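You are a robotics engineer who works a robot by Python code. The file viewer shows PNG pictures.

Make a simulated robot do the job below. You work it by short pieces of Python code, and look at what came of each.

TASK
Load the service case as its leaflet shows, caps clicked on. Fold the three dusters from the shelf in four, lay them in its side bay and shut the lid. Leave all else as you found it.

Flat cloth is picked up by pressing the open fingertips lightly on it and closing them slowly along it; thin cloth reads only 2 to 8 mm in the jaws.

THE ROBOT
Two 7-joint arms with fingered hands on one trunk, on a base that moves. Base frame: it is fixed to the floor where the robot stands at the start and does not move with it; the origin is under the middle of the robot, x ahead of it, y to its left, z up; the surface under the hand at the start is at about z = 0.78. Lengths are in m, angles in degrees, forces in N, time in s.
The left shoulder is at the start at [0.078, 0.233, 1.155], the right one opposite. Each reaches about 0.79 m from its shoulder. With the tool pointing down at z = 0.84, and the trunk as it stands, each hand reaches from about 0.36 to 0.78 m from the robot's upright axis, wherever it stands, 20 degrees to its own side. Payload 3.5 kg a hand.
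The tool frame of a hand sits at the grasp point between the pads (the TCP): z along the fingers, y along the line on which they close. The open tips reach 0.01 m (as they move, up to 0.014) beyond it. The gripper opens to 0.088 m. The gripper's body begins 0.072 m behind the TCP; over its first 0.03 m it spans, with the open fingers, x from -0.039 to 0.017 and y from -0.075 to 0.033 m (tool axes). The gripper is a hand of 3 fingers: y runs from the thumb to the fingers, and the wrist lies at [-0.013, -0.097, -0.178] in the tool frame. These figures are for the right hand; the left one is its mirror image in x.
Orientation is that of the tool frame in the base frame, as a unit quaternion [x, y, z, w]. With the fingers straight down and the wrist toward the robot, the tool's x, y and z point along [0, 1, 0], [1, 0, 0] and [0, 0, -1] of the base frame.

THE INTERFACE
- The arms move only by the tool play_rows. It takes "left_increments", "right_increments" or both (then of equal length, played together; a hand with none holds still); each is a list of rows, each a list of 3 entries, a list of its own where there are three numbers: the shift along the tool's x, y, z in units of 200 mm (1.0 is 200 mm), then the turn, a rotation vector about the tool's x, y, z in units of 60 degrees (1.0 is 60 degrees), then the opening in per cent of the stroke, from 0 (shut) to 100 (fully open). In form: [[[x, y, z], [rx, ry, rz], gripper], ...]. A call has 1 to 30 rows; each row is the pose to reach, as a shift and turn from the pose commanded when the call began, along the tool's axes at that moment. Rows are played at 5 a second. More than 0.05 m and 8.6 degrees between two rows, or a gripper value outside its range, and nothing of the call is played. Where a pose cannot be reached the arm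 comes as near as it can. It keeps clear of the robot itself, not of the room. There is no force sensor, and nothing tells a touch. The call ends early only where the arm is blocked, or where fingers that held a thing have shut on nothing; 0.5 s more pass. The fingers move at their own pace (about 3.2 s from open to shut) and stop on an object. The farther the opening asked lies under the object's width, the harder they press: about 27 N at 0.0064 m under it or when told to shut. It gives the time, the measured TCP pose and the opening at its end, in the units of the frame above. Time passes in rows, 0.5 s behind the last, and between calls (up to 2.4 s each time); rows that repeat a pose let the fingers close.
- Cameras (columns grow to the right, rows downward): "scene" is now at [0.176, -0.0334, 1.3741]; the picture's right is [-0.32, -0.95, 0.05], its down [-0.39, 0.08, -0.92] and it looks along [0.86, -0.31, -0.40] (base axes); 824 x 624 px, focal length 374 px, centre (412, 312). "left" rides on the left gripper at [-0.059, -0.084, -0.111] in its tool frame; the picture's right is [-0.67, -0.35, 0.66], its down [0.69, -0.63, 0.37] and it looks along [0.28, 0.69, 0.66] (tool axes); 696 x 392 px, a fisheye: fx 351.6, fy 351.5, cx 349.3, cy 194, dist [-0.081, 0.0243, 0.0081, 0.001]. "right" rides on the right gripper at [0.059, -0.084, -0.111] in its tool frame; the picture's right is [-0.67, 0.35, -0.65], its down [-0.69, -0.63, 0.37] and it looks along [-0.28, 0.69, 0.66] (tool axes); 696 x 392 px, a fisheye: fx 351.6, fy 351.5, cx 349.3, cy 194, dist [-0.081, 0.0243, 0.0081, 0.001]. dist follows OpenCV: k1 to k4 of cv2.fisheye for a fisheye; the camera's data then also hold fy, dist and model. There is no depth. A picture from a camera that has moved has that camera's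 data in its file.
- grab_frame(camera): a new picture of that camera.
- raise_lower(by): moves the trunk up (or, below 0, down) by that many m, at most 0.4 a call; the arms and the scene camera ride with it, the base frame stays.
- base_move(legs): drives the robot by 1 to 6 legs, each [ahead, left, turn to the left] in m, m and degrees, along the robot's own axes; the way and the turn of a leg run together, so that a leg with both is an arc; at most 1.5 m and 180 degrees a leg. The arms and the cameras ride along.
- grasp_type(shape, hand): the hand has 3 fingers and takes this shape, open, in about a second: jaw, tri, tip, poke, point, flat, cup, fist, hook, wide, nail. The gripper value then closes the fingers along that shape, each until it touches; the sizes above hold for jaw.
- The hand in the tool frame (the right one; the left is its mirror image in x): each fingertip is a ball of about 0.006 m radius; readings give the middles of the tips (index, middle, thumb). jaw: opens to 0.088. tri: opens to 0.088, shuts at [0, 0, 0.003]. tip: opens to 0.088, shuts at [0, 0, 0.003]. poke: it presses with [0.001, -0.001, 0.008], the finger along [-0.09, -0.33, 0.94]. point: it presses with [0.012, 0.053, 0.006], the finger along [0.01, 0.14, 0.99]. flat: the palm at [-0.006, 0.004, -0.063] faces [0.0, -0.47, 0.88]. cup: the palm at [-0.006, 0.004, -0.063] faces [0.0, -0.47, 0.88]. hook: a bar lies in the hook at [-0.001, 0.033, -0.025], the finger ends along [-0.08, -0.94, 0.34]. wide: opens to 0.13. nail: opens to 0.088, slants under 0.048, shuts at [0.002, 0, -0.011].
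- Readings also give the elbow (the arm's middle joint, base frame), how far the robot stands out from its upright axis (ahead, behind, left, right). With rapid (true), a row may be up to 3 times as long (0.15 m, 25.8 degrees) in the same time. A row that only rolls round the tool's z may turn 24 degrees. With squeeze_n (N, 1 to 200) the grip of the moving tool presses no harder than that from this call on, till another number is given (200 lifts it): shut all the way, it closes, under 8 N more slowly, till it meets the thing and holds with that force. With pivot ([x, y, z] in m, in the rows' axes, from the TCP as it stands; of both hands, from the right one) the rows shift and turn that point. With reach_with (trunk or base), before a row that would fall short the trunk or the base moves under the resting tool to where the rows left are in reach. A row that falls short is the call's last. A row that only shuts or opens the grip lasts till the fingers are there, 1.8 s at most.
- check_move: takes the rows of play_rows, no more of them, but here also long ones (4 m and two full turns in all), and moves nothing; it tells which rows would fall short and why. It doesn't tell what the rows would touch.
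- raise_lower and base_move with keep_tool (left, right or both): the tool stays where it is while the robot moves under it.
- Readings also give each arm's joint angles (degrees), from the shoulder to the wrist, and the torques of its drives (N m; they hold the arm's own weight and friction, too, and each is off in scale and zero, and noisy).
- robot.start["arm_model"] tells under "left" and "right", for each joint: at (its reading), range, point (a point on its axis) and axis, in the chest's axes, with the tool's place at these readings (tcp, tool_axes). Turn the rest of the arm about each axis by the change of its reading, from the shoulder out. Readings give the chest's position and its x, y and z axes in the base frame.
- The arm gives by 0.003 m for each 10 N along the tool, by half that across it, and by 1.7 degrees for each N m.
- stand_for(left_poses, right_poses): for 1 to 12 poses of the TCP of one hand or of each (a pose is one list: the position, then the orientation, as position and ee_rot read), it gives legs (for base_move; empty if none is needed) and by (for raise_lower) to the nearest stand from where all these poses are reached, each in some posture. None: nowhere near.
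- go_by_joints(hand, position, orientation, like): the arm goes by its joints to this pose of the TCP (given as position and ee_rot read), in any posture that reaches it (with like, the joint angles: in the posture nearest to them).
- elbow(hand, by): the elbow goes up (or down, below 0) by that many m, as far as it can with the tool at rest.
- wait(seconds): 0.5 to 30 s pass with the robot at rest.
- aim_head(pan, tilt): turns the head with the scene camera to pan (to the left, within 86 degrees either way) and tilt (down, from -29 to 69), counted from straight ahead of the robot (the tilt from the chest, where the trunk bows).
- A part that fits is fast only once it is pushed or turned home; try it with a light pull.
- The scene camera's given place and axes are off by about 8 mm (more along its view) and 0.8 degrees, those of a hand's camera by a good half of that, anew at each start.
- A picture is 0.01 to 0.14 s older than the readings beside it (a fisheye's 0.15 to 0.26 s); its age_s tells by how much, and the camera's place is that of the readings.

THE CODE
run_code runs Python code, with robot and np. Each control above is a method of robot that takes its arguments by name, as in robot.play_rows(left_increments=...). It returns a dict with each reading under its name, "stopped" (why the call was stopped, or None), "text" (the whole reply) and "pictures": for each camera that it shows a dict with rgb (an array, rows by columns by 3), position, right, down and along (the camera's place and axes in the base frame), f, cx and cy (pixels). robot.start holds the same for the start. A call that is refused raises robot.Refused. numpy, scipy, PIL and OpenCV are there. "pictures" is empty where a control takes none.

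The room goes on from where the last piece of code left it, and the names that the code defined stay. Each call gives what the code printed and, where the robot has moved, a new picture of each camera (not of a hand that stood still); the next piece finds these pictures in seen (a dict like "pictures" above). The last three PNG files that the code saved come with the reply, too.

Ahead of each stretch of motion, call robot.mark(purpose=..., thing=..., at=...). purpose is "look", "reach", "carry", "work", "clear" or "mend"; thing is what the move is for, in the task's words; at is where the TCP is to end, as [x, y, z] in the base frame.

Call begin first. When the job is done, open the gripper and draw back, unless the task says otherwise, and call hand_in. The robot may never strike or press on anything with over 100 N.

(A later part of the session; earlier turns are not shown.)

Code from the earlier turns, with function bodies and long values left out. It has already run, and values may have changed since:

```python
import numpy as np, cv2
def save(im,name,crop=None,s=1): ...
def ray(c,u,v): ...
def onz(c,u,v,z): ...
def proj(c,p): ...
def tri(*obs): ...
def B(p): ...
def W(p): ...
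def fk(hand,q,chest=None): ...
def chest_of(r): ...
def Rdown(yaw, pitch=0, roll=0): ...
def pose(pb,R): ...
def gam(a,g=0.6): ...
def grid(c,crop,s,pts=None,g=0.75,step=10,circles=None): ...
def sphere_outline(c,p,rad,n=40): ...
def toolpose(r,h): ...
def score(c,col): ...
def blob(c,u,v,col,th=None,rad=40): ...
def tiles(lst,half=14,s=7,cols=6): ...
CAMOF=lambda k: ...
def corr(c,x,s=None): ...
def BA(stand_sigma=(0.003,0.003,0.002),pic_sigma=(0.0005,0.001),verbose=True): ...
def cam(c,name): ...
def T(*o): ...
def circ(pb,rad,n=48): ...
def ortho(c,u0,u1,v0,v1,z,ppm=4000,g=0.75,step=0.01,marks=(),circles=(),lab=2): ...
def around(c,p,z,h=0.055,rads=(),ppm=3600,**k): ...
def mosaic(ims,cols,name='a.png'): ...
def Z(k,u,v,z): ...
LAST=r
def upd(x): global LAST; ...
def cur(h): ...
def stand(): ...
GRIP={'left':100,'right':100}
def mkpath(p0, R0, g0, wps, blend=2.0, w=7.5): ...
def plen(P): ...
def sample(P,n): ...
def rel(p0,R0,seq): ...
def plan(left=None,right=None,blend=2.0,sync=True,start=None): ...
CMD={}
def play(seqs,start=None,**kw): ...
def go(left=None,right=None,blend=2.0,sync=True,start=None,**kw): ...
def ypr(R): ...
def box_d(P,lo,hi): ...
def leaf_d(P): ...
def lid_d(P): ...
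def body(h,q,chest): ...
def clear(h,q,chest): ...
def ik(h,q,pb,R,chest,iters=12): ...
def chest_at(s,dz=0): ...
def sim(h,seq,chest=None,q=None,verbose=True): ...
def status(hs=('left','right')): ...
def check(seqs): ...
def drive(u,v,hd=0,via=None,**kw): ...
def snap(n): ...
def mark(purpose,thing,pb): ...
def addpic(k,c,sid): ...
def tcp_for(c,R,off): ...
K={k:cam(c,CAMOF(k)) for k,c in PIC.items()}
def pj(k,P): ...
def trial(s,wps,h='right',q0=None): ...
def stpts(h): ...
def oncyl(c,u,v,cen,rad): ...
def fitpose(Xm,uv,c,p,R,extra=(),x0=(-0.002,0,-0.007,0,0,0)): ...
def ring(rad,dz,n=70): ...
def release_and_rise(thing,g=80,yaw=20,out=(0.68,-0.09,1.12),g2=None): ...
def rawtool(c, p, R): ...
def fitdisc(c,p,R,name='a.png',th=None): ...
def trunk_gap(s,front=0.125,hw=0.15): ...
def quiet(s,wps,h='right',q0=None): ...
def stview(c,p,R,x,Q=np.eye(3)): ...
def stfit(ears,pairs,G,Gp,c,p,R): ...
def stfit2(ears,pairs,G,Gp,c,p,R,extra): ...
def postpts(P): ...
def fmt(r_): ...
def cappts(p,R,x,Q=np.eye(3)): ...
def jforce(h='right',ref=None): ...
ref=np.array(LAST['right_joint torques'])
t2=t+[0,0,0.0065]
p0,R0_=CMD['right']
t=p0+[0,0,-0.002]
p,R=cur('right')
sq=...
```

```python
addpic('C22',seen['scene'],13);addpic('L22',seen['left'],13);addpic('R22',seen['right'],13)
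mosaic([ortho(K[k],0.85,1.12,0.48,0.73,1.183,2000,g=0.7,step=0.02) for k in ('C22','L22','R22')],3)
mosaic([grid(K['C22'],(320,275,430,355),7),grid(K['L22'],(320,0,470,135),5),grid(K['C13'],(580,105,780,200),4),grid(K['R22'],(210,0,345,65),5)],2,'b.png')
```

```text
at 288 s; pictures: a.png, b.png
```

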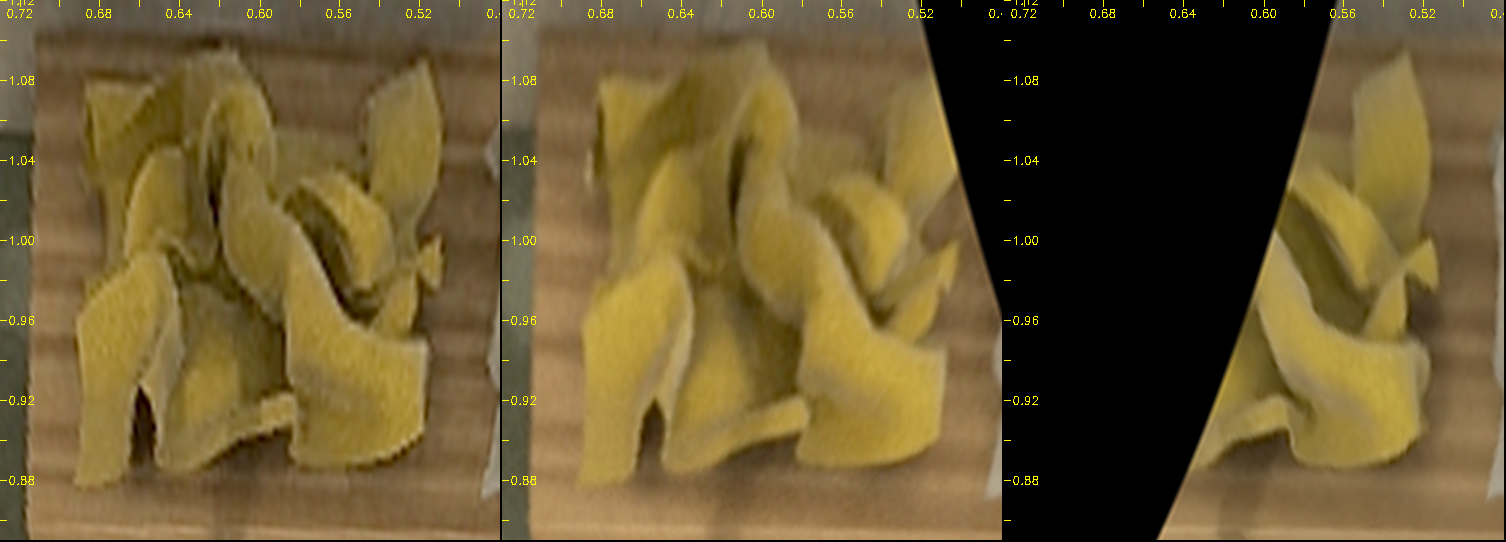

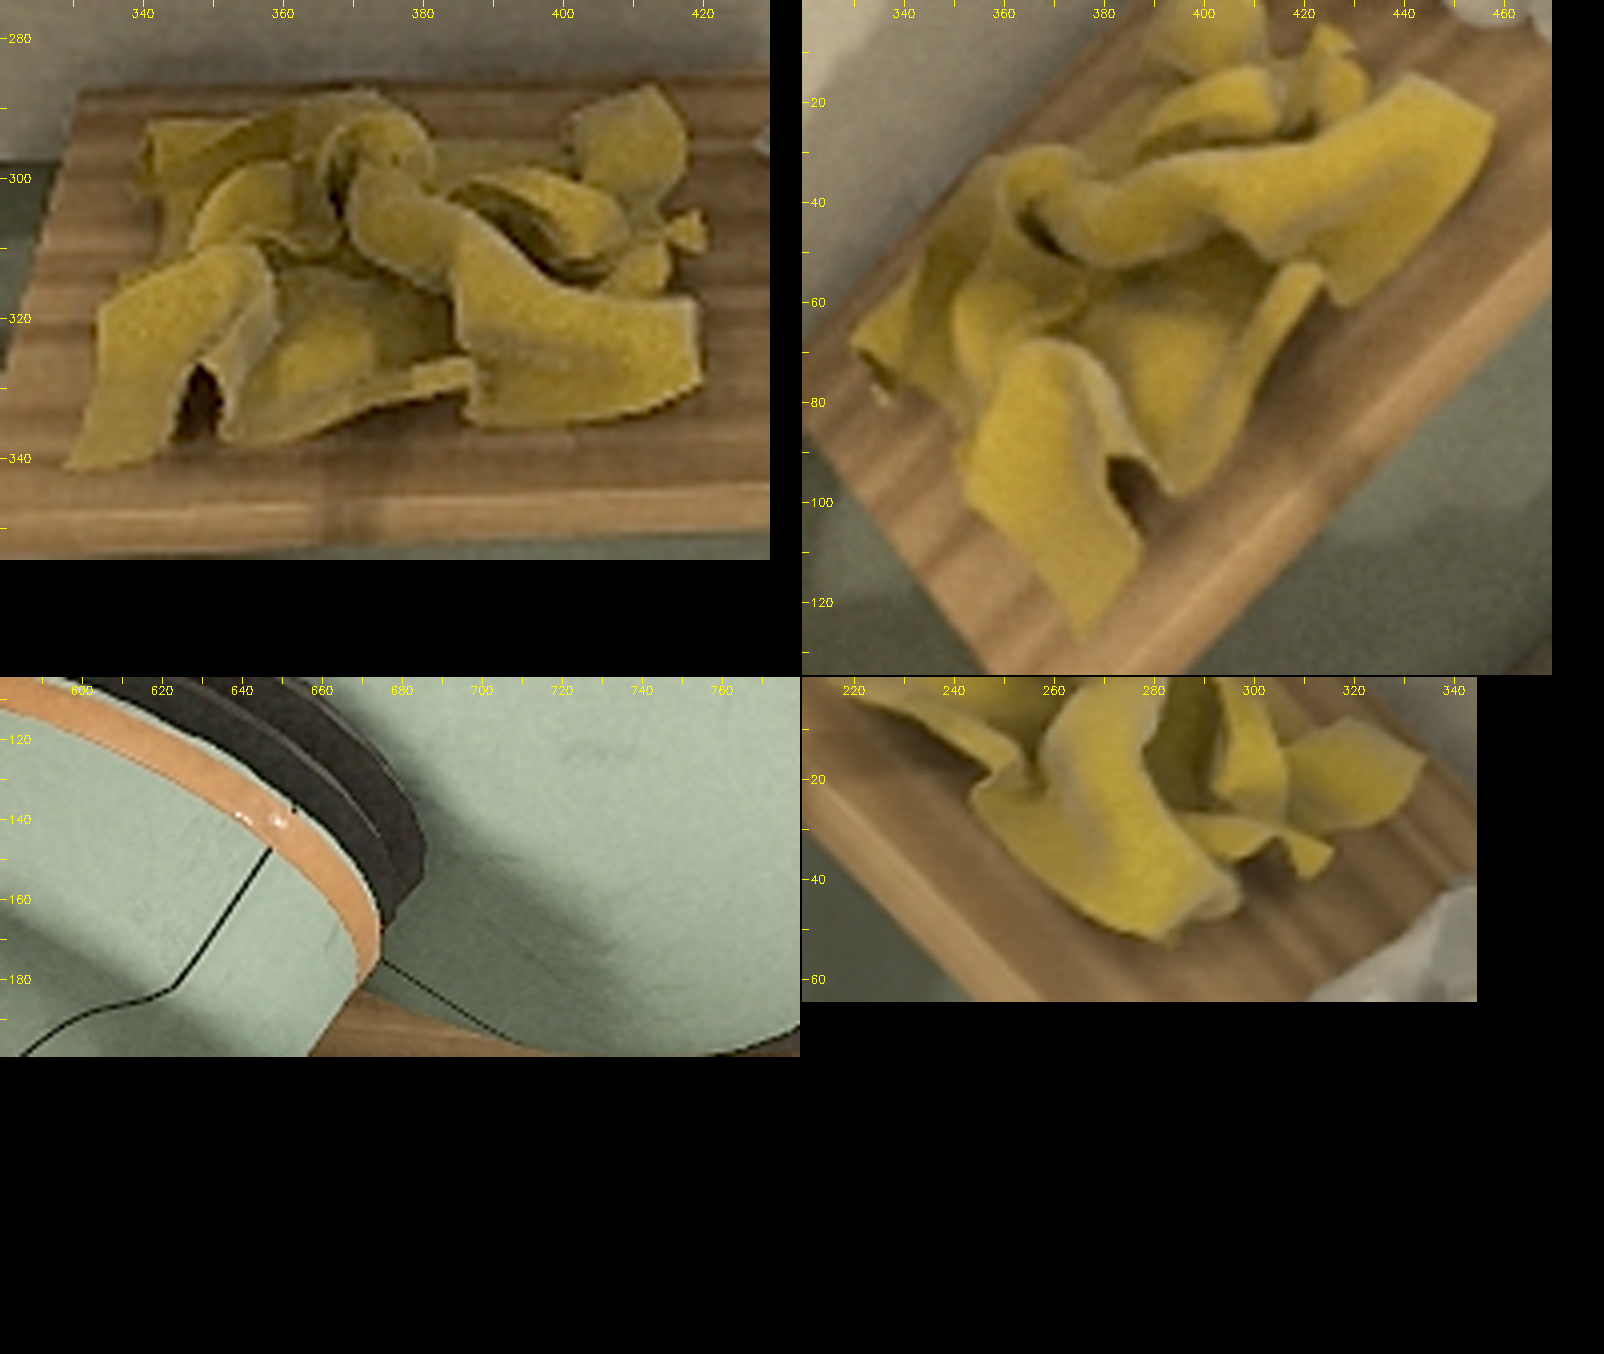

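```python
print('FL',T(('C22',329,341.5),('L22',376,127)),'FR',T(('C22',420,329),('L22',458,24),('R22',284,53.5)))
print('ridge R',T(('C22',418.5,317.5),('L22',441,14),('R22',293,39)))
for s in [(0.26,0.605,-1)]:
  for y in (20,35,50):
    print(y,'R',fmt(quiet(s,[((0.86,0.52,1.27),Rdown(y),0,.04),((0.905,0.535,1.25),None,0,.03),((0.905,0.535,1.19),None,0,.03)])))
    print(y,'L',fmt(quiet(s,[((0.86,0.69,1.27),Rdown(-y),0,.04),((0.90,0.68,1.25),None,0,.03),((0.90,0.68,1.19),None,0,.03)],h='left')))
```

```text
FL (array([0.8663, 0.69  , 1.1908]), array([0., 0.])) FR (array([0.8936, 0.5169, 1.1901]), array([0.0019, 0.002 , 0.0021]))
ridge R (array([0.907 , 0.5214, 1.2082]), array([0.0009, 0.0005, 0.0005]))
20 R (np.float64(0.0002), {'leaf': 0.272, 'lid': 0.285, 'shelf': 0.064, 'table': 0.465, 'case': 0.427}, array([  87.,   31.,  -75.,   58., -122.,   65., -170.]), np.float64(0.541))
20 L (np.float64(0.0001), {'leaf': 0.378, 'lid': 0.437, 'shelf': 0.064, 'table': 0.465, 'case': 0.534}, array([ 85.,  36., -73.,  65.,  91., -66.,  49.]), np.float64(0.527))
35 R (np.float64(0.1132), {'leaf': 0.288, 'lid': 0.279, 'shelf': 0.065, 'table': 0.466, 'case': 0.426}, array([  93.,   32.,  -88.,   52.,  -91.,   53., -172.]), np.float64(0.552))
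35 L (np.float64(0.0001), {'leaf': 0.395, 'lid': 0.439, 'shelf': 0.064, 'table': 0.465, 'case': 0.543}, array([ 82.,  36., -67.,  60., 100., -65.,  25.]), np.float64(0.537))
50 R (np.float64(0.2924), {'leaf': 0.273, 'lid': 0.268, 'shelf': 0.07, 'table': 0.471, 'case': 0.425}, array([  89.,   25.,  -75.,   35.,  -89.,   66., -172.]), np.float64(0.578))
50 L (np.float64(0.0001), {'leaf': 0.416, 'lid': 0.44, 'shelf': 0.064, 'table': 0.465, 'case': 0.545}, array([ 81.,  33., -62.,  51., 112., -69.,   0.]), np.float64(0.554))
at 288 s; pictures: none, as the robot has not moved
```

```python
mark('reach','yellow duster',(0.905,0.53,1.25))
drive(0.258,0.595,0)
sq=plan(right=[((0.83,0.51,1.29),Rdown(8),50,0.045),((0.90,0.53,1.255),None,48,0.03)],left=[((0.83,0.70,1.30),Rdown(-18),60,0.045),((0.895,0.68,1.255),None,48,0.03)])
for h in sq: sim(h,sq[h])
check(sq);play(sq);status()
```

```text
STOPPED: stopped in leg 1: the robot was blocked (the scanner: something stands in the base's way); the commanded pose is now the measured one
left n 9 err 0.0001 {'leaf': 0.419, 'lid': 0.465, 'shelf': 0.129, 'table': 0.53, 'case': 0.583} q [ 91.  36. -71.  58.  98. -73.  47.] elbow [0.5748 0.8887 1.4023] ext 0.541
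right n 9 err 0.0001 {'leaf': 0.314, 'lid': 0.328, 'shelf': 0.129, 'table': 0.53, 'case': 0.484} q [  95.   30.  -76.   53. -126.   75. -162.] elbow [0.5767 0.3318 1.4119] ext 0.551
every row is in reach
left fingertips at the last pose, as now bent (base frame): [[0.995, 0.573, 1.255], [1.002, 0.585, 1.254], [0.906, 0.616, 1.255]]
right fingertips at the last pose, as now bent (base frame): [[0.978, 0.452, 1.252], [0.979, 0.438, 1.252], [0.91, 0.444, 1.252]]
t 294.8 stand [ 0.2501  0.5918 -0.1   ] travel [-0.423, 0.031] out [0.71, 0.24, 0.37, 0.33]
left [0.8946 0.6803 1.2566] ypr [-17.9   0.2  -0.1] gap 0.0414 elbow [0.5742 0.8957 1.405 ] q [90.9, 37.1, -70.6, 61.3, 97.6, -73.5, 49.1]
   tips [[-0.0055, 0.0273, 0.0038], [0.0092, 0.0269, 0.003], [0.0001, -0.0283, 0.0031]] {'leaf': 0.421, 'lid': 0.469, 'shelf': 0.133, 'table': 0.534, 'case': 0.586}
right [0.9004 0.5301 1.2549] ypr [ 8.  -0.1 -0.2] gap 0.0425 elbow [0.5768 0.3266 1.418 ] q [95.7, 30.8, -77.3, 55.7, -125.3, 74.8, -159.8]
   tips [[0.0065, 0.027, 0.0032], [-0.0088, 0.027, 0.0046], [0.0003, -0.0281, 0.0033]] {'leaf': 0.319, 'lid': 0.331, 'shelf': 0.132, 'table': 0.533, 'case': 0.487}
at 295 s; pictures: scene, right, left
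```

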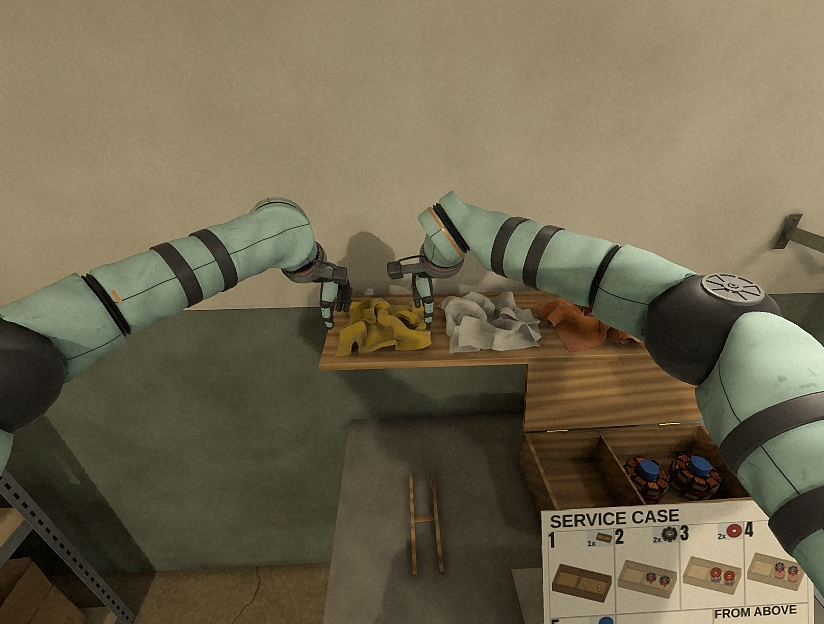

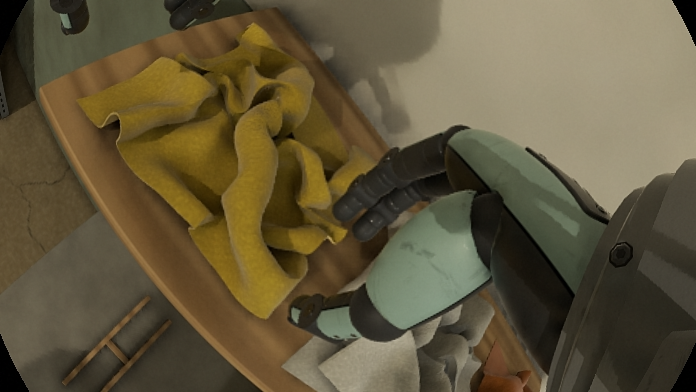

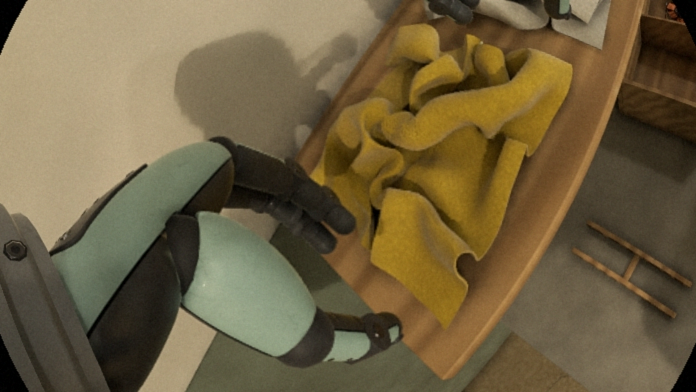

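```python
addpic('C23',seen['scene'],14);addpic('L23',seen['left'],14);addpic('R23',seen['right'],14)
mosaic([grid(K['R23'],(60,10,380,335),3),grid(K['L23'],(300,10,590,340),3)],2)
mosaic([ortho(K[k],0.85,1.02,0.49,0.73,1.183,3200,g=0.7,step=0.01) for k in ('R23','L23')],2,'b.png')
```

```text
at 295 s; pictures: a.png, b.png
```

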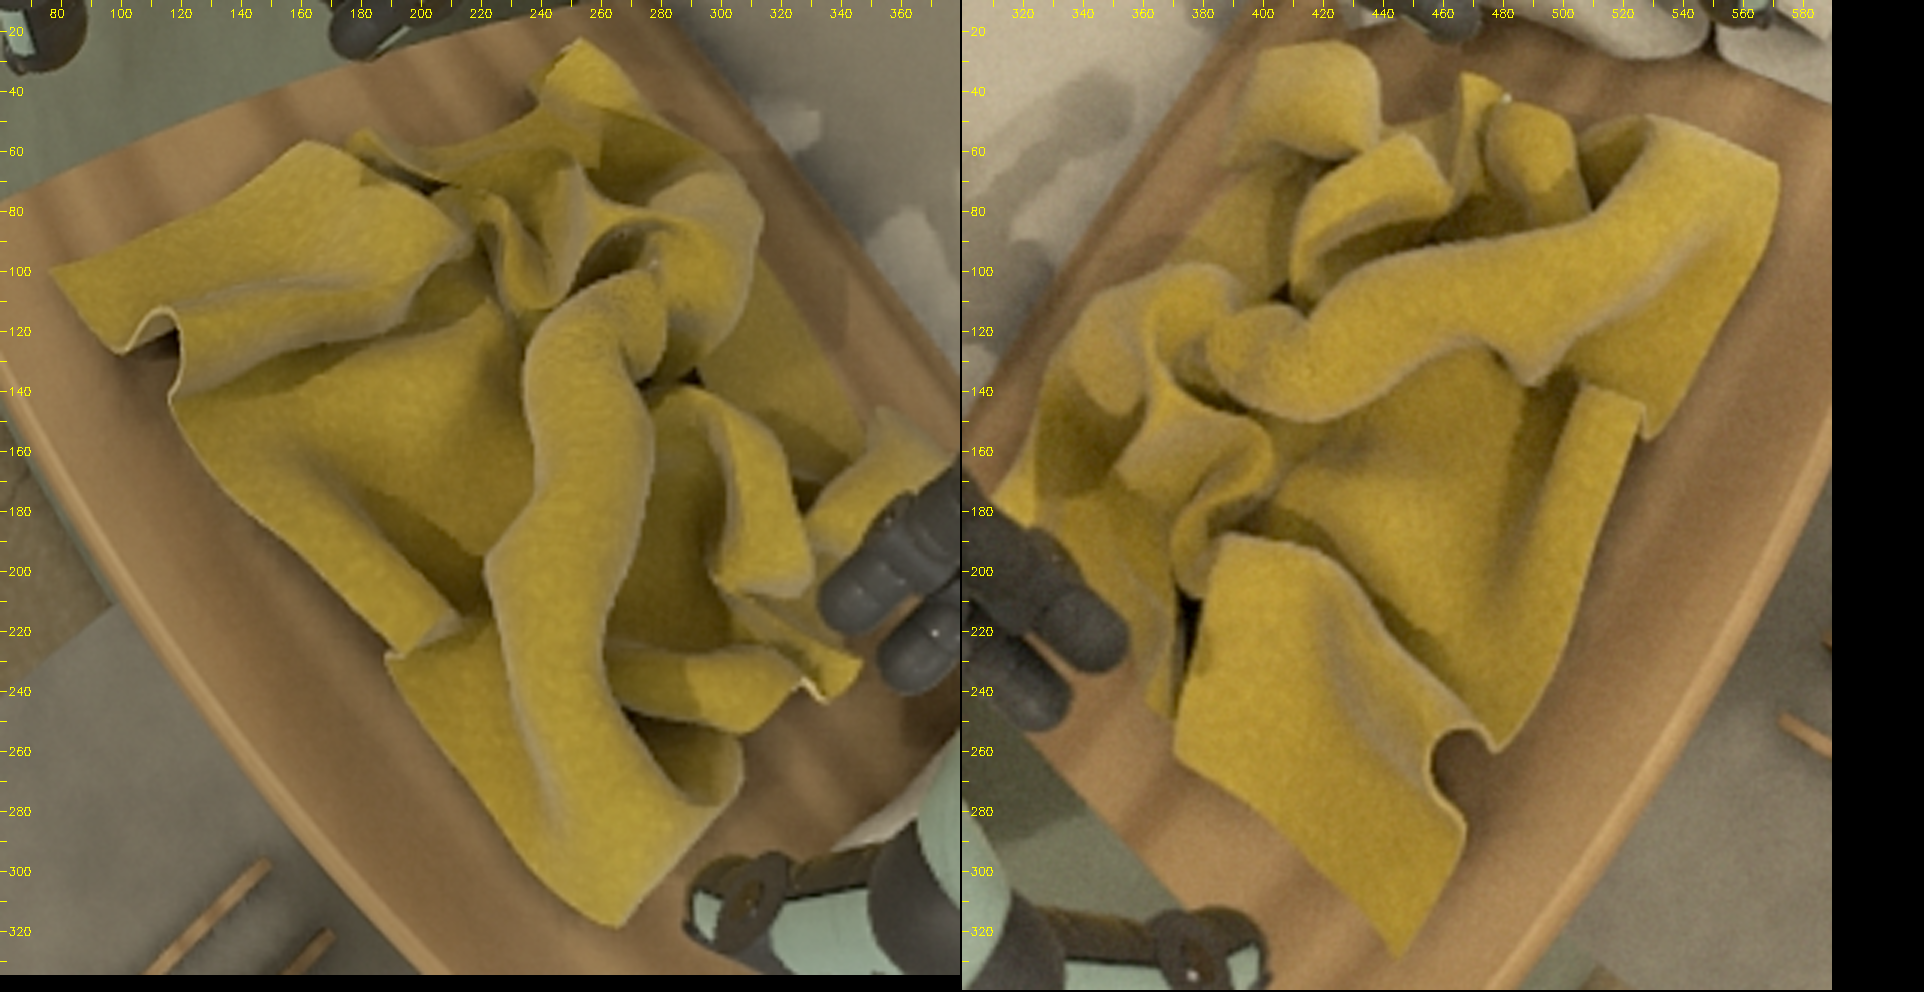

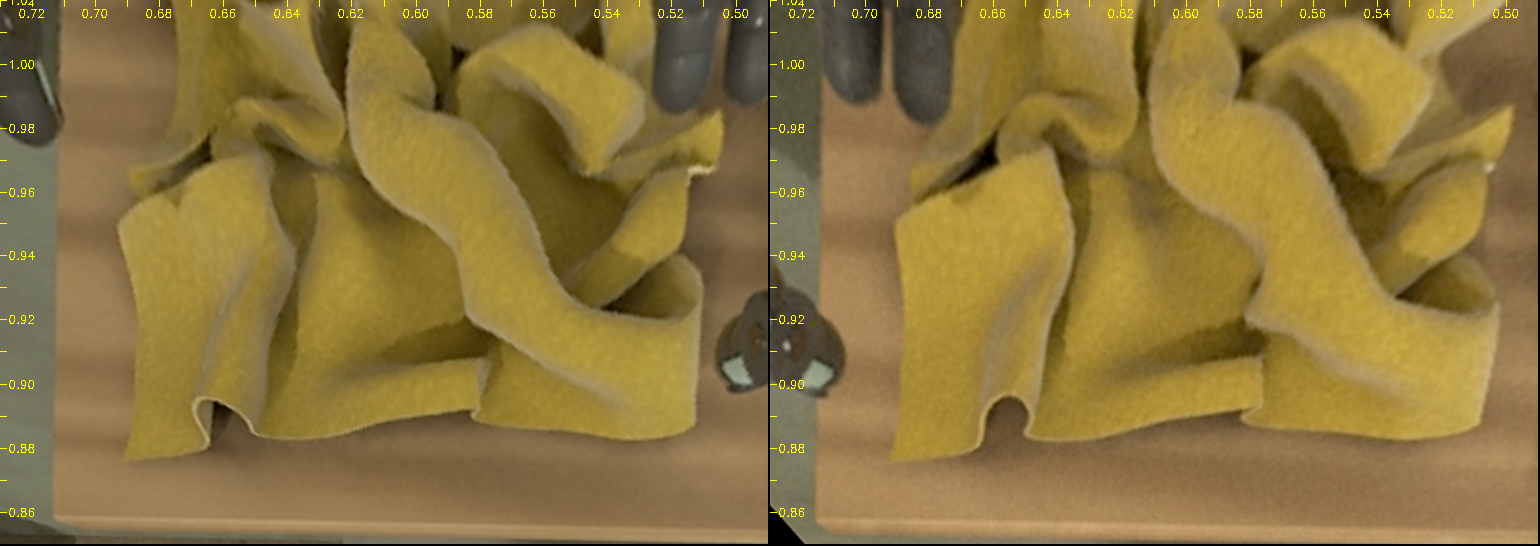

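```python
print('FL',T(('R23',76,99.5),('L23',445,329.5)))
print('FR',T(('R23',266.5,318.5),('L23',572,65)))
print('apexR',T(('R23',301,279),('L23',529,48)))
print('curl',T(('R23',306,257),('L23',506,57)))
print('leftedge top',T(('R23',161,56.5),('L23',370,261)))
print('tunnel top',T(('R23',114,112),('L23',466,252)))
print('tunnel L foot',T(('R23',99,127),('L23',468,286)))
print('Z fold',T(('R23',188,229),('L23',528,156)))
print('shelf corner',T(('R23',39,89),('L23',445,379)))
```

```text
FL (array([0.8777, 0.6936, 1.1788]), array([0.0002, 0.0002]))
FR (array([0.8829, 0.5159, 1.1924]), array([0.0007, 0.0007]))
apexR (array([0.9123, 0.5175, 1.2023]), array([0.001, 0.001]))
curl (array([0.936 , 0.5189, 1.1882]), array([0.0006, 0.0006]))
leftedge top (array([0.9447, 0.689 , 1.1898]), array([0.0004, 0.0004]))
tunnel top (array([0.8751, 0.6492, 1.2219]), array([0.0015, 0.0015]))
tunnel L foot (array([0.88  , 0.665 , 1.1834]), array([0.0002, 0.0002]))
Z fold (array([0.8899, 0.5821, 1.1815]), array([0.0001, 0.0001]))
shelf corner (array([0.8587, 0.7171, 1.1759]), array([0.0006, 0.0006]))
at 295 s; pictures: none, as the robot has not moved
```

```python
REF={h:np.array(LAST[h+'_joint torques']) for h in ('left','right')}
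tR=np.array([0.909,0.530,1.189]);tL=np.array([0.907,0.680,1.189])
sq=plan(right=[((tR[0],tR[1],1.215),Rdown(8),48,0.016),(tR,None,48,0.008)],left=[((tL[0],tL[1],1.215),Rdown(-8),48,0.016),(tL,None,48,0.008)],blend=1.0)
play(sq);status()
for h in REF: print(h,jforce(h,REF[h]))
```

```text
t 296.7 stand [ 0.2501  0.5918 -0.1   ] travel [-0.423, 0.031] out [0.72, 0.24, 0.36, 0.33]
left [0.9061 0.6808 1.1917] ypr [-8.3  0.1  0.1] gap 0.0418 elbow [0.5796 0.8802 1.376 ] q [87.1, 32.6, -75.0, 58.2, 88.2, -69.4, 60.3]
   tips [[-0.0051, 0.0278, 0.003], [0.0092, 0.0269, 0.003], [0.0001, -0.0283, 0.0031]] {'leaf': 0.372, 'lid': 0.428, 'shelf': 0.068, 'table': 0.469, 'case': 0.525}
right [0.909  0.5304 1.1911] ypr [8.  0.6 0.2] gap 0.0429 elbow [0.5804 0.331  1.381 ] q [89.7, 28.0, -78.3, 53.6, -127.4, 67.2, -155.9]
   tips [[0.0049, 0.0284, 0.0029], [-0.009, 0.028, 0.0028], [0.0003, -0.0281, 0.0033]] {'leaf': 0.279, 'lid': 0.289, 'shelf': 0.068, 'table': 0.469, 'case': 0.431}
left [-0.2169  0.5896  5.6247]
right [ 0.4141 -0.0953  5.1581]
at 297 s; pictures: scene, right, left
```

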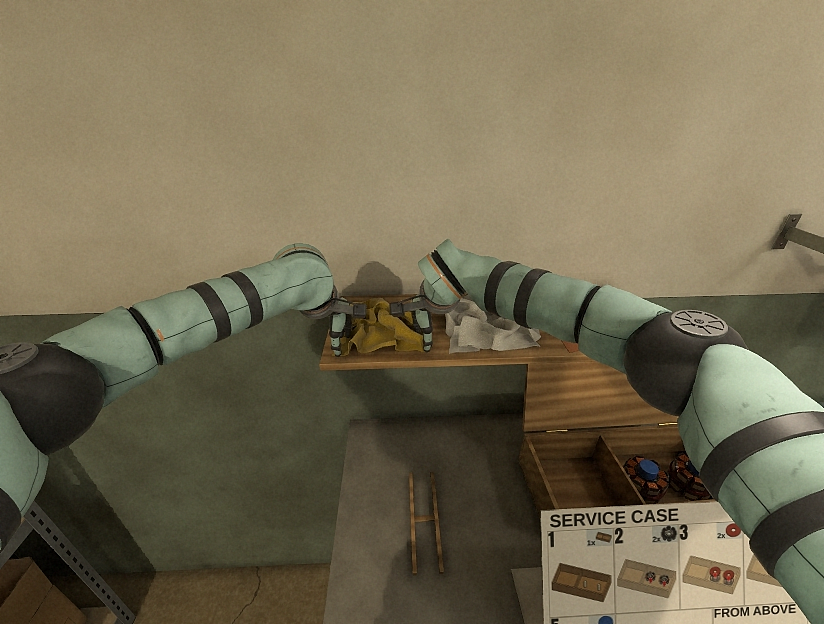

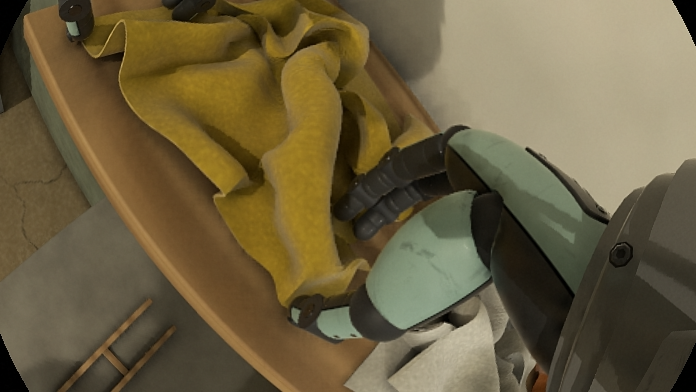

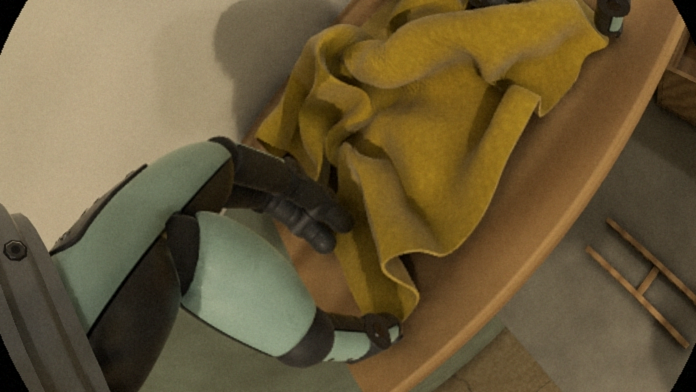

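```python
Rn=cam(seen['right'],'right');Ln=cam(seen['left'],'left')
mosaic([grid(Ln,(270,130,470,370),3.5,g=0.6),grid(Rn,(210,130,410,370),3.5,g=0.6)],2)
mosaic([grid(Rn,(40,0,260,110),5,g=0.6),grid(Ln,(440,0,650,110),5,g=0.6)],1,'b.png')
```

```text
at 297 s; pictures: a.png, b.png
```

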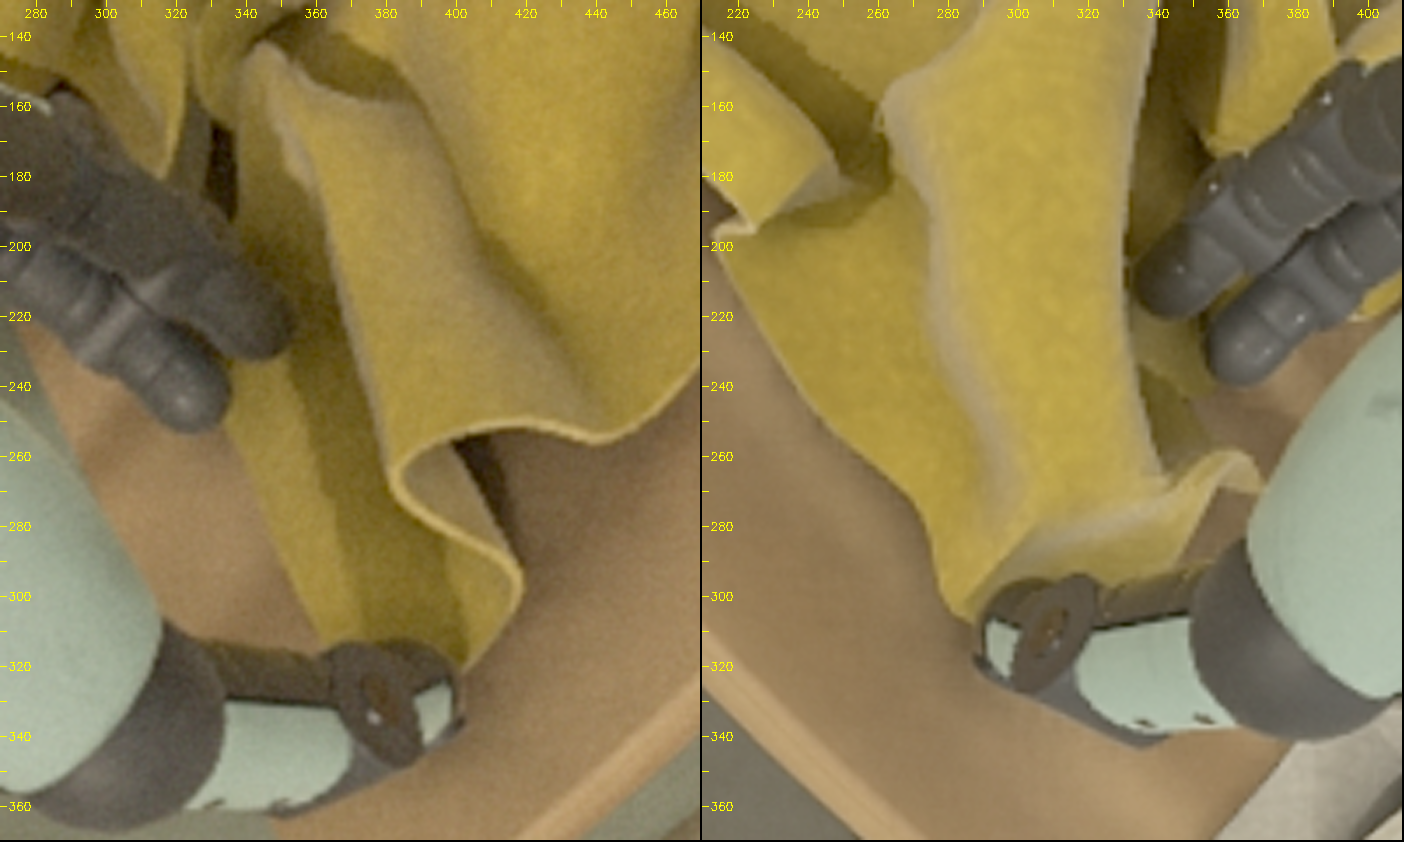

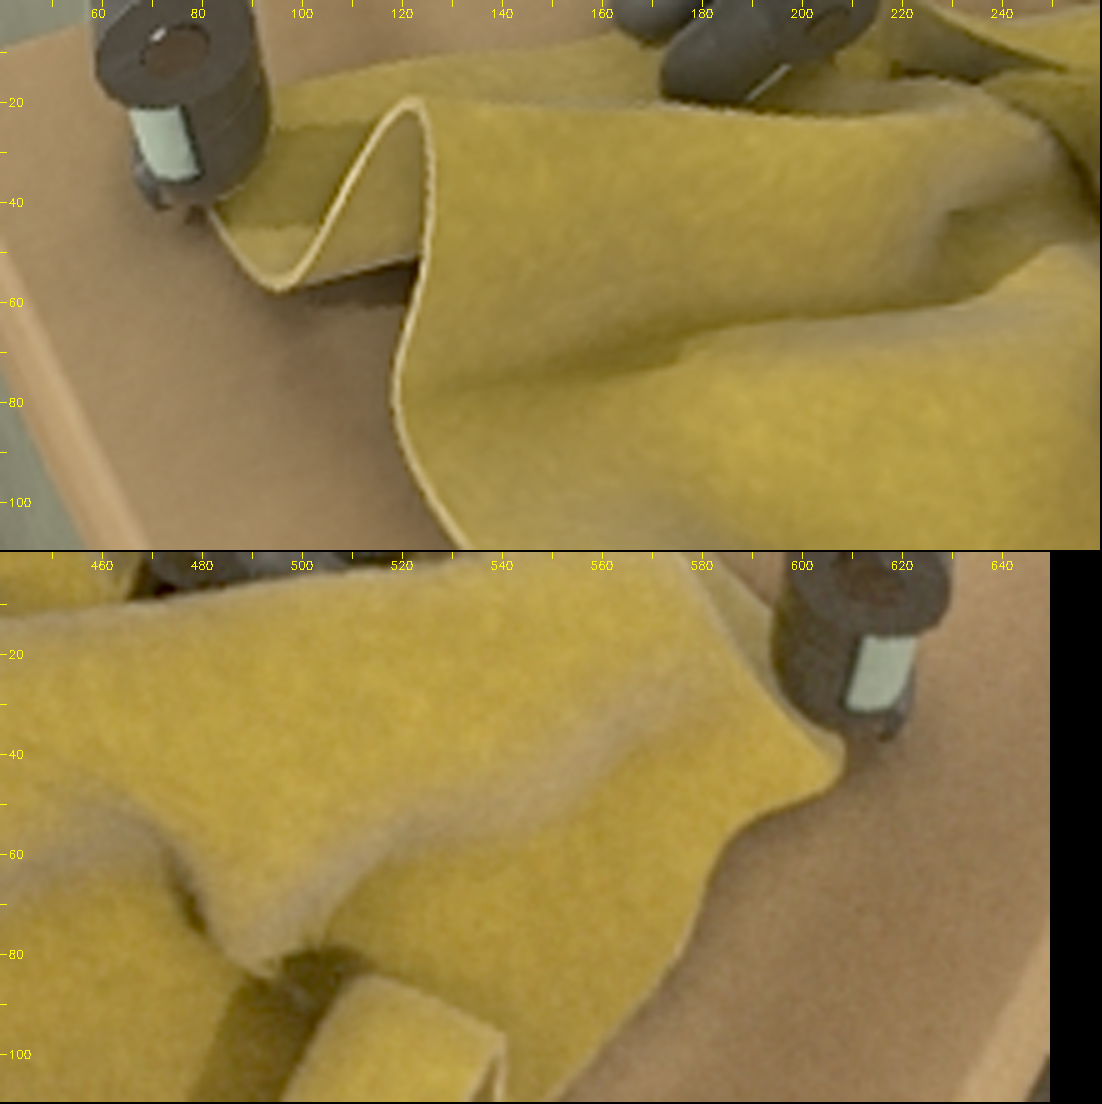

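```python
def closeslow(hs,sq_n=25,lift=0.0):
    st_={h:CMD[h] for h in hs};g0=max(GRIP[h] for h in hs)
    gs=list(np.linspace(g0,14,max(2,int(round((g0-14)/7))+1))[1:])+[0,0,0]
    return play({h:[(CMD[h][0]+[0,0,lift*i/(len(gs)-1)],CMD[h][1],min(g,GRIP[h])) for i,g in enumerate(gs)] for h in hs},start=st_,squeeze_n=sq_n)
closeslow(['left','right']);status()
```

```text
t 301.4 stand [ 0.2501  0.5917 -0.2   ] travel [-0.423, 0.031] out [0.7, 0.24, 0.35, 0.33]
left [0.9065 0.6801 1.1909] ypr [-8.3 -0.1  0.1] gap 0.0 elbow [0.5797 0.8792 1.376 ] q [87.1, 32.4, -74.9, 57.8, 88.3, -69.5, 60.1]
   tips [[-0.0049, -0.0006, 0.0018], [0.0097, 0.0008, 0.0035], [0.0021, 0.0024, 0.0014]] {'leaf': 0.371, 'lid': 0.427, 'shelf': 0.068, 'table': 0.469, 'case': 0.524}
right [0.9095 0.5297 1.191 ] ypr [8.  0.4 0.2] gap 0.0057 elbow [0.5803 0.332  1.381 ] q [89.7, 27.8, -78.3, 53.1, -127.1, 67.3, -156.2]
   tips [[0.0059, 0.0092, 0.0031], [-0.0106, 0.0077, 0.0016], [0.0017, -0.0028, 0.0007]] {'leaf': 0.278, 'lid': 0.287, 'shelf': 0.067, 'table': 0.468, 'case': 0.43}
at 302 s; pictures: scene, right, left
```

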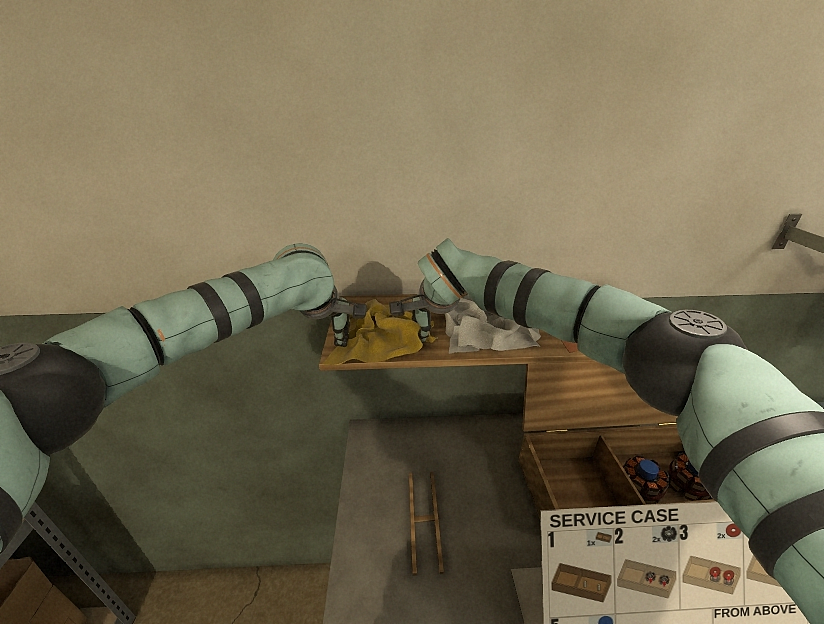

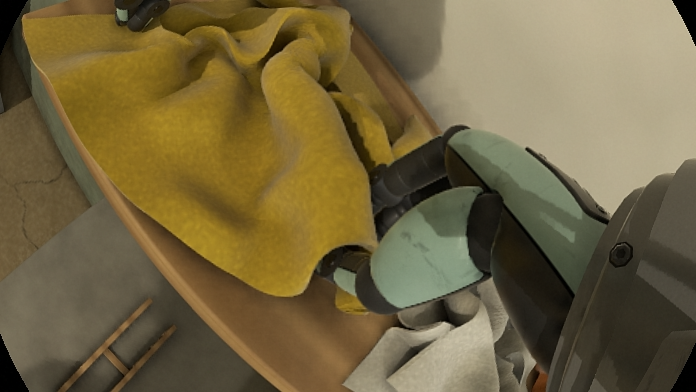

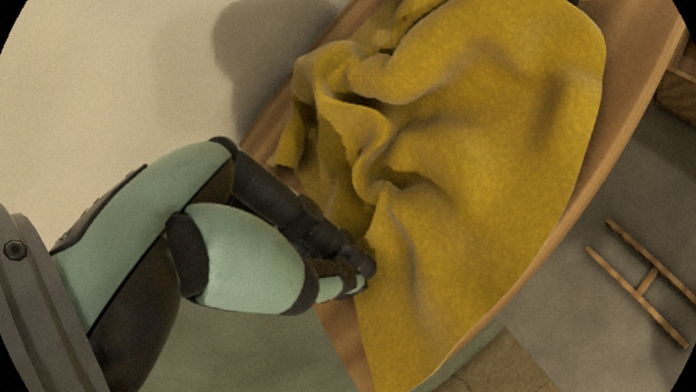

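```python
Rn=cam(seen['right'],'right');Ln=cam(seen['left'],'left');Cn=cam(seen['scene'],'scene')
mosaic([ortho(c,0.82,1.0,0.48,0.74,1.181,2500,g=0.7,step=0.01) for c in (Rn,Ln,Cn)],2)
mosaic([grid(Rn,(250,170,430,330),4,g=0.6),grid(Cn,(320,290,450,375),6,g=0.6)],2,'b.png')
```

```text
at 302 s; pictures: a.png, b.png
```

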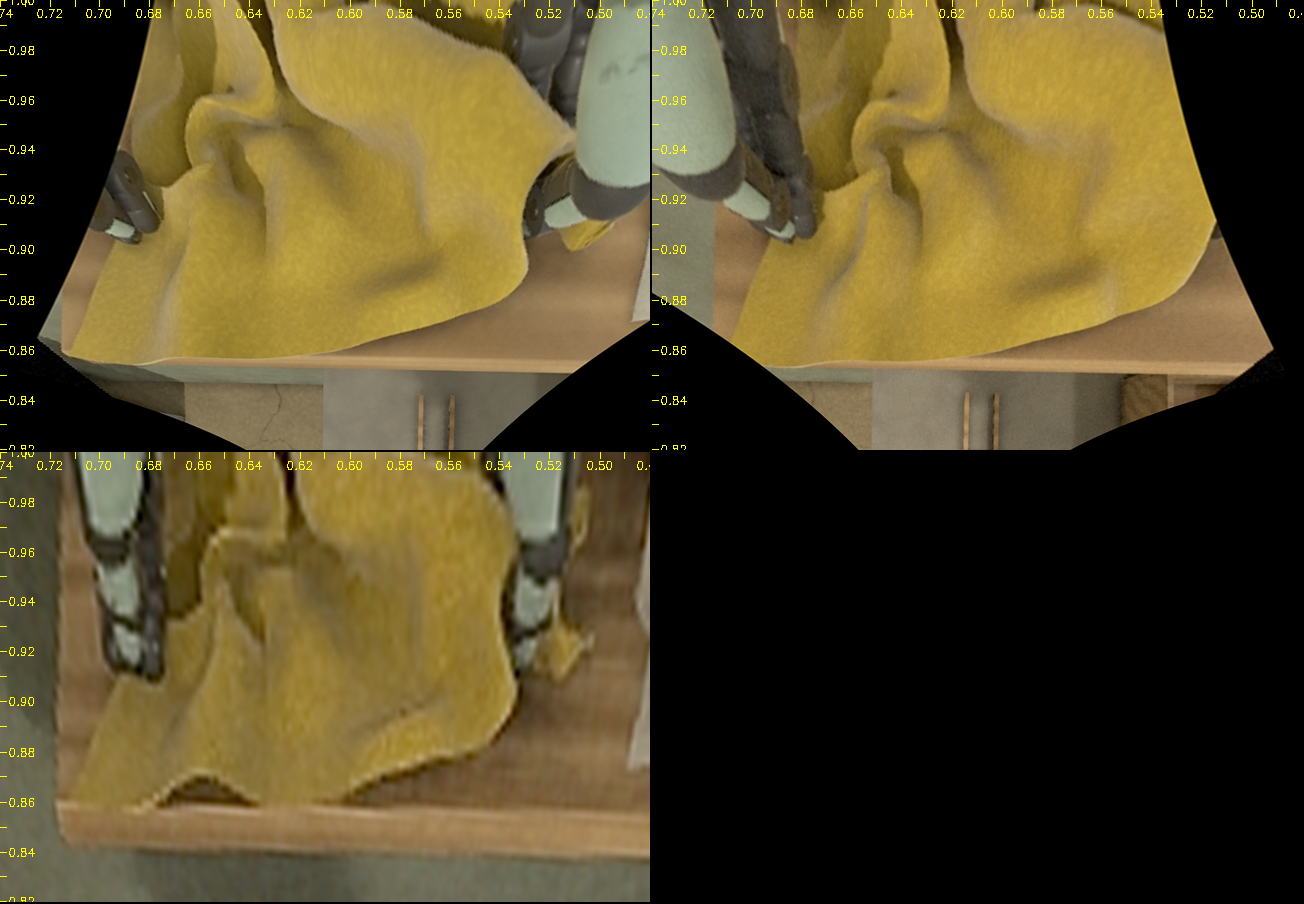

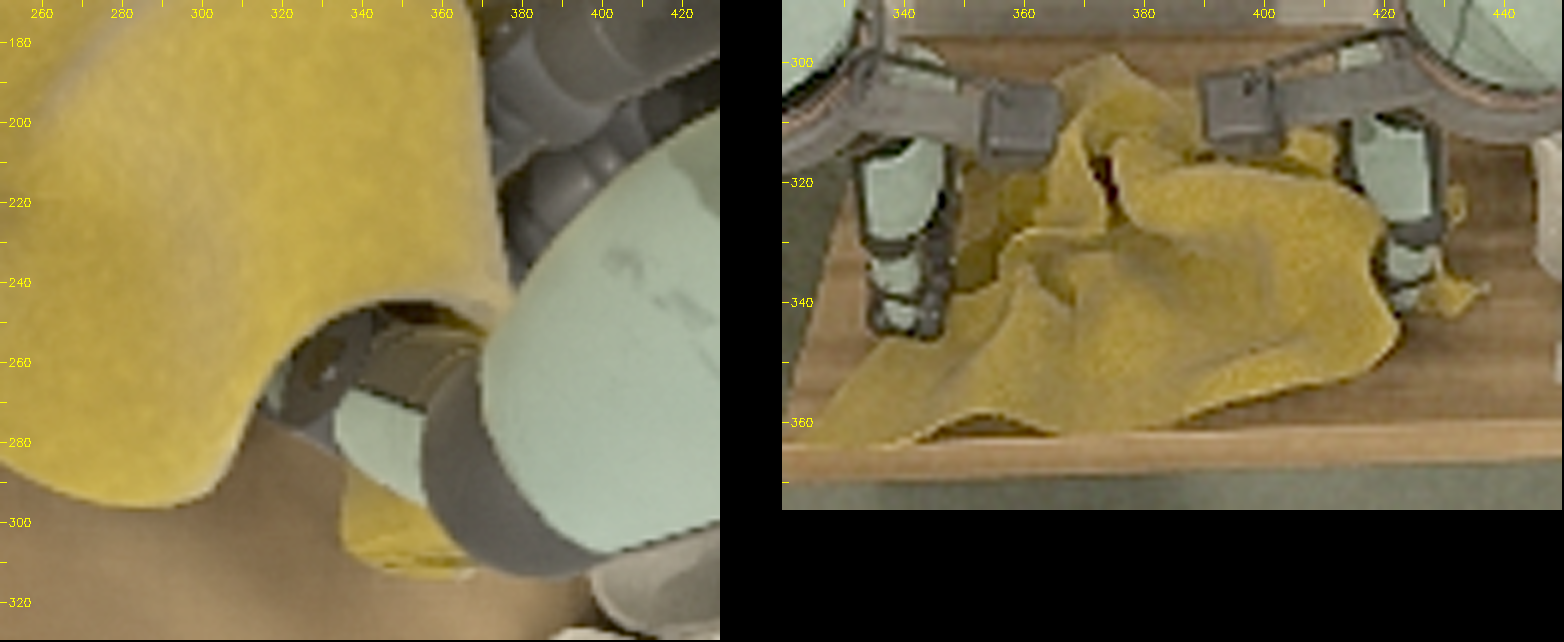

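```python
mark('mend','yellow duster',(0.876,0.682,1.189))
p,R=cur('left');tL=np.array([0.877,0.681,1.1885]);RL=Rdown(-62,1.5)
sq=plan(left=[(p+[0,0,0.022],None,15,0.012),((tL[0],tL[1],1.222),RL,44,0.02),(tL+[0,0,0.012],None,44,0.012),(tL,None,44,0.006)],blend=1.0,start={'left':CMD['left']})
sim('left',sq['left']);check(sq)
play(sq,start={'left':CMD['left']});status(['left'])
```

```text
left n 14 err 0.0002 {'leaf': 0.373, 'lid': 0.426, 'shelf': 0.062, 'table': 0.463, 'case': 0.525} q [ 79.  31. -55.  46. 119. -76. -16.] elbow [0.5764 0.887  1.3393] ext 0.562
every row is in reach
left fingertips at the last pose, as now bent (base frame): [[0.93, 0.599, 1.184], [0.944, 0.601, 1.184], [0.938, 0.598, 1.186]]
t 304.9 stand [ 0.2501  0.5918 -0.1   ] travel [-0.423, 0.031] out [0.7, 0.24, 0.37, 0.33]
left [0.8763 0.6813 1.1907] ypr [-62.    1.3  -0.1] gap 0.0392 elbow [0.5755 0.8918 1.341 ] q [78.9, 32.1, -55.5, 48.4, 118.9, -76.8, -14.6]
   tips [[-0.0046, 0.0249, 0.0034], [0.0092, 0.0258, 0.0036], [0.0003, -0.0261, 0.0019]] {'leaf': 0.426, 'lid': 0.452, 'shelf': 0.066, 'table': 0.467, 'case': 0.551}
at 305 s; pictures: scene, left
```

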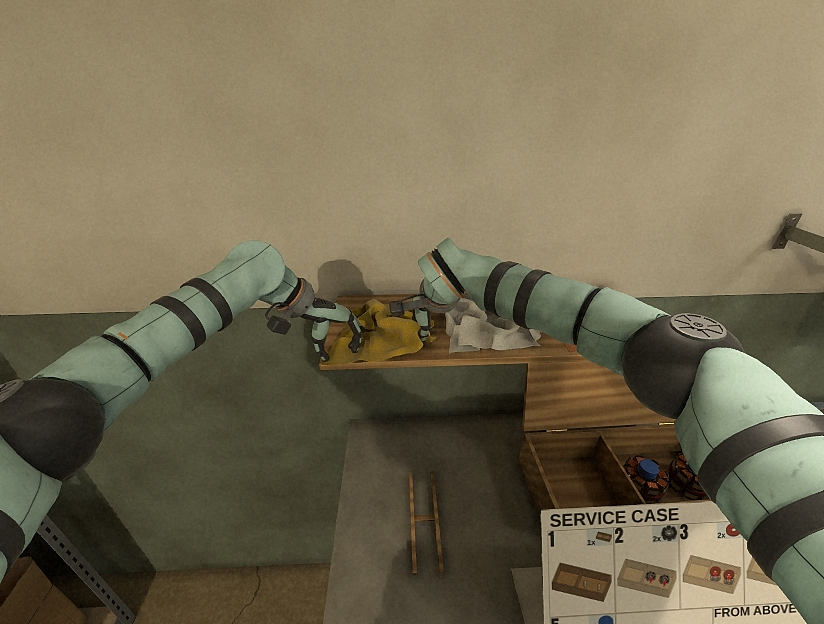

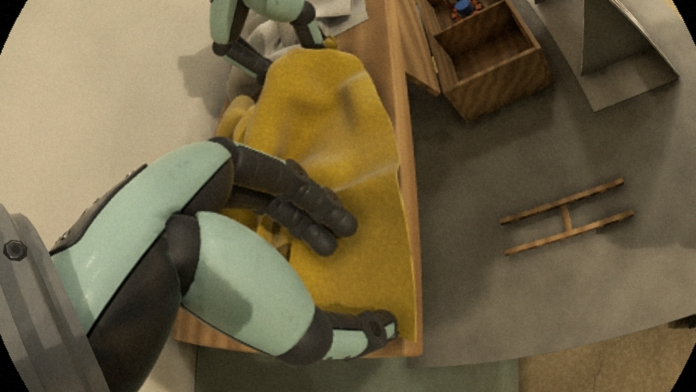

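```python
status()
print(seen.keys())
```

```text
t 304.9 stand [ 0.2501  0.5918 -0.1   ] travel [-0.423, 0.031] out [0.7, 0.24, 0.37, 0.33]
left [0.8763 0.6813 1.1907] ypr [-62.    1.3  -0.1] gap 0.0392 elbow [0.5755 0.8918 1.341 ] q [78.9, 32.1, -55.5, 48.4, 118.9, -76.8, -14.6]
   tips [[-0.0046, 0.0249, 0.0034], [0.0092, 0.0258, 0.0036], [0.0003, -0.0261, 0.0019]] {'leaf': 0.426, 'lid': 0.452, 'shelf': 0.066, 'table': 0.467, 'case': 0.551}
right [0.9095 0.5306 1.1914] ypr [8.  0.5 0.2] gap 0.004 elbow [0.5803 0.332  1.376 ] q [88.8, 27.6, -75.9, 53.2, -129.4, 68.6, -157.1]
   tips [[0.0059, 0.0092, 0.0031], [-0.0099, 0.0082, 0.0029], [0.0013, -0.0028, 0.0017]] {'leaf': 0.275, 'lid': 0.289, 'shelf': 0.068, 'table': 0.469, 'case': 0.431}
dict_keys(['scene', 'right', 'left'])
at 305 s; pictures: none, as the robot has not moved
```

```python
cs=snap('scene');cl=snap('left');cr=snap('right')
save(cs,'a.png');save(cl,'b.png',s=1.5);save(cr,'c.png',s=1.5)
```

```text
at 305 s; pictures: a.png, b.png, c.png
```

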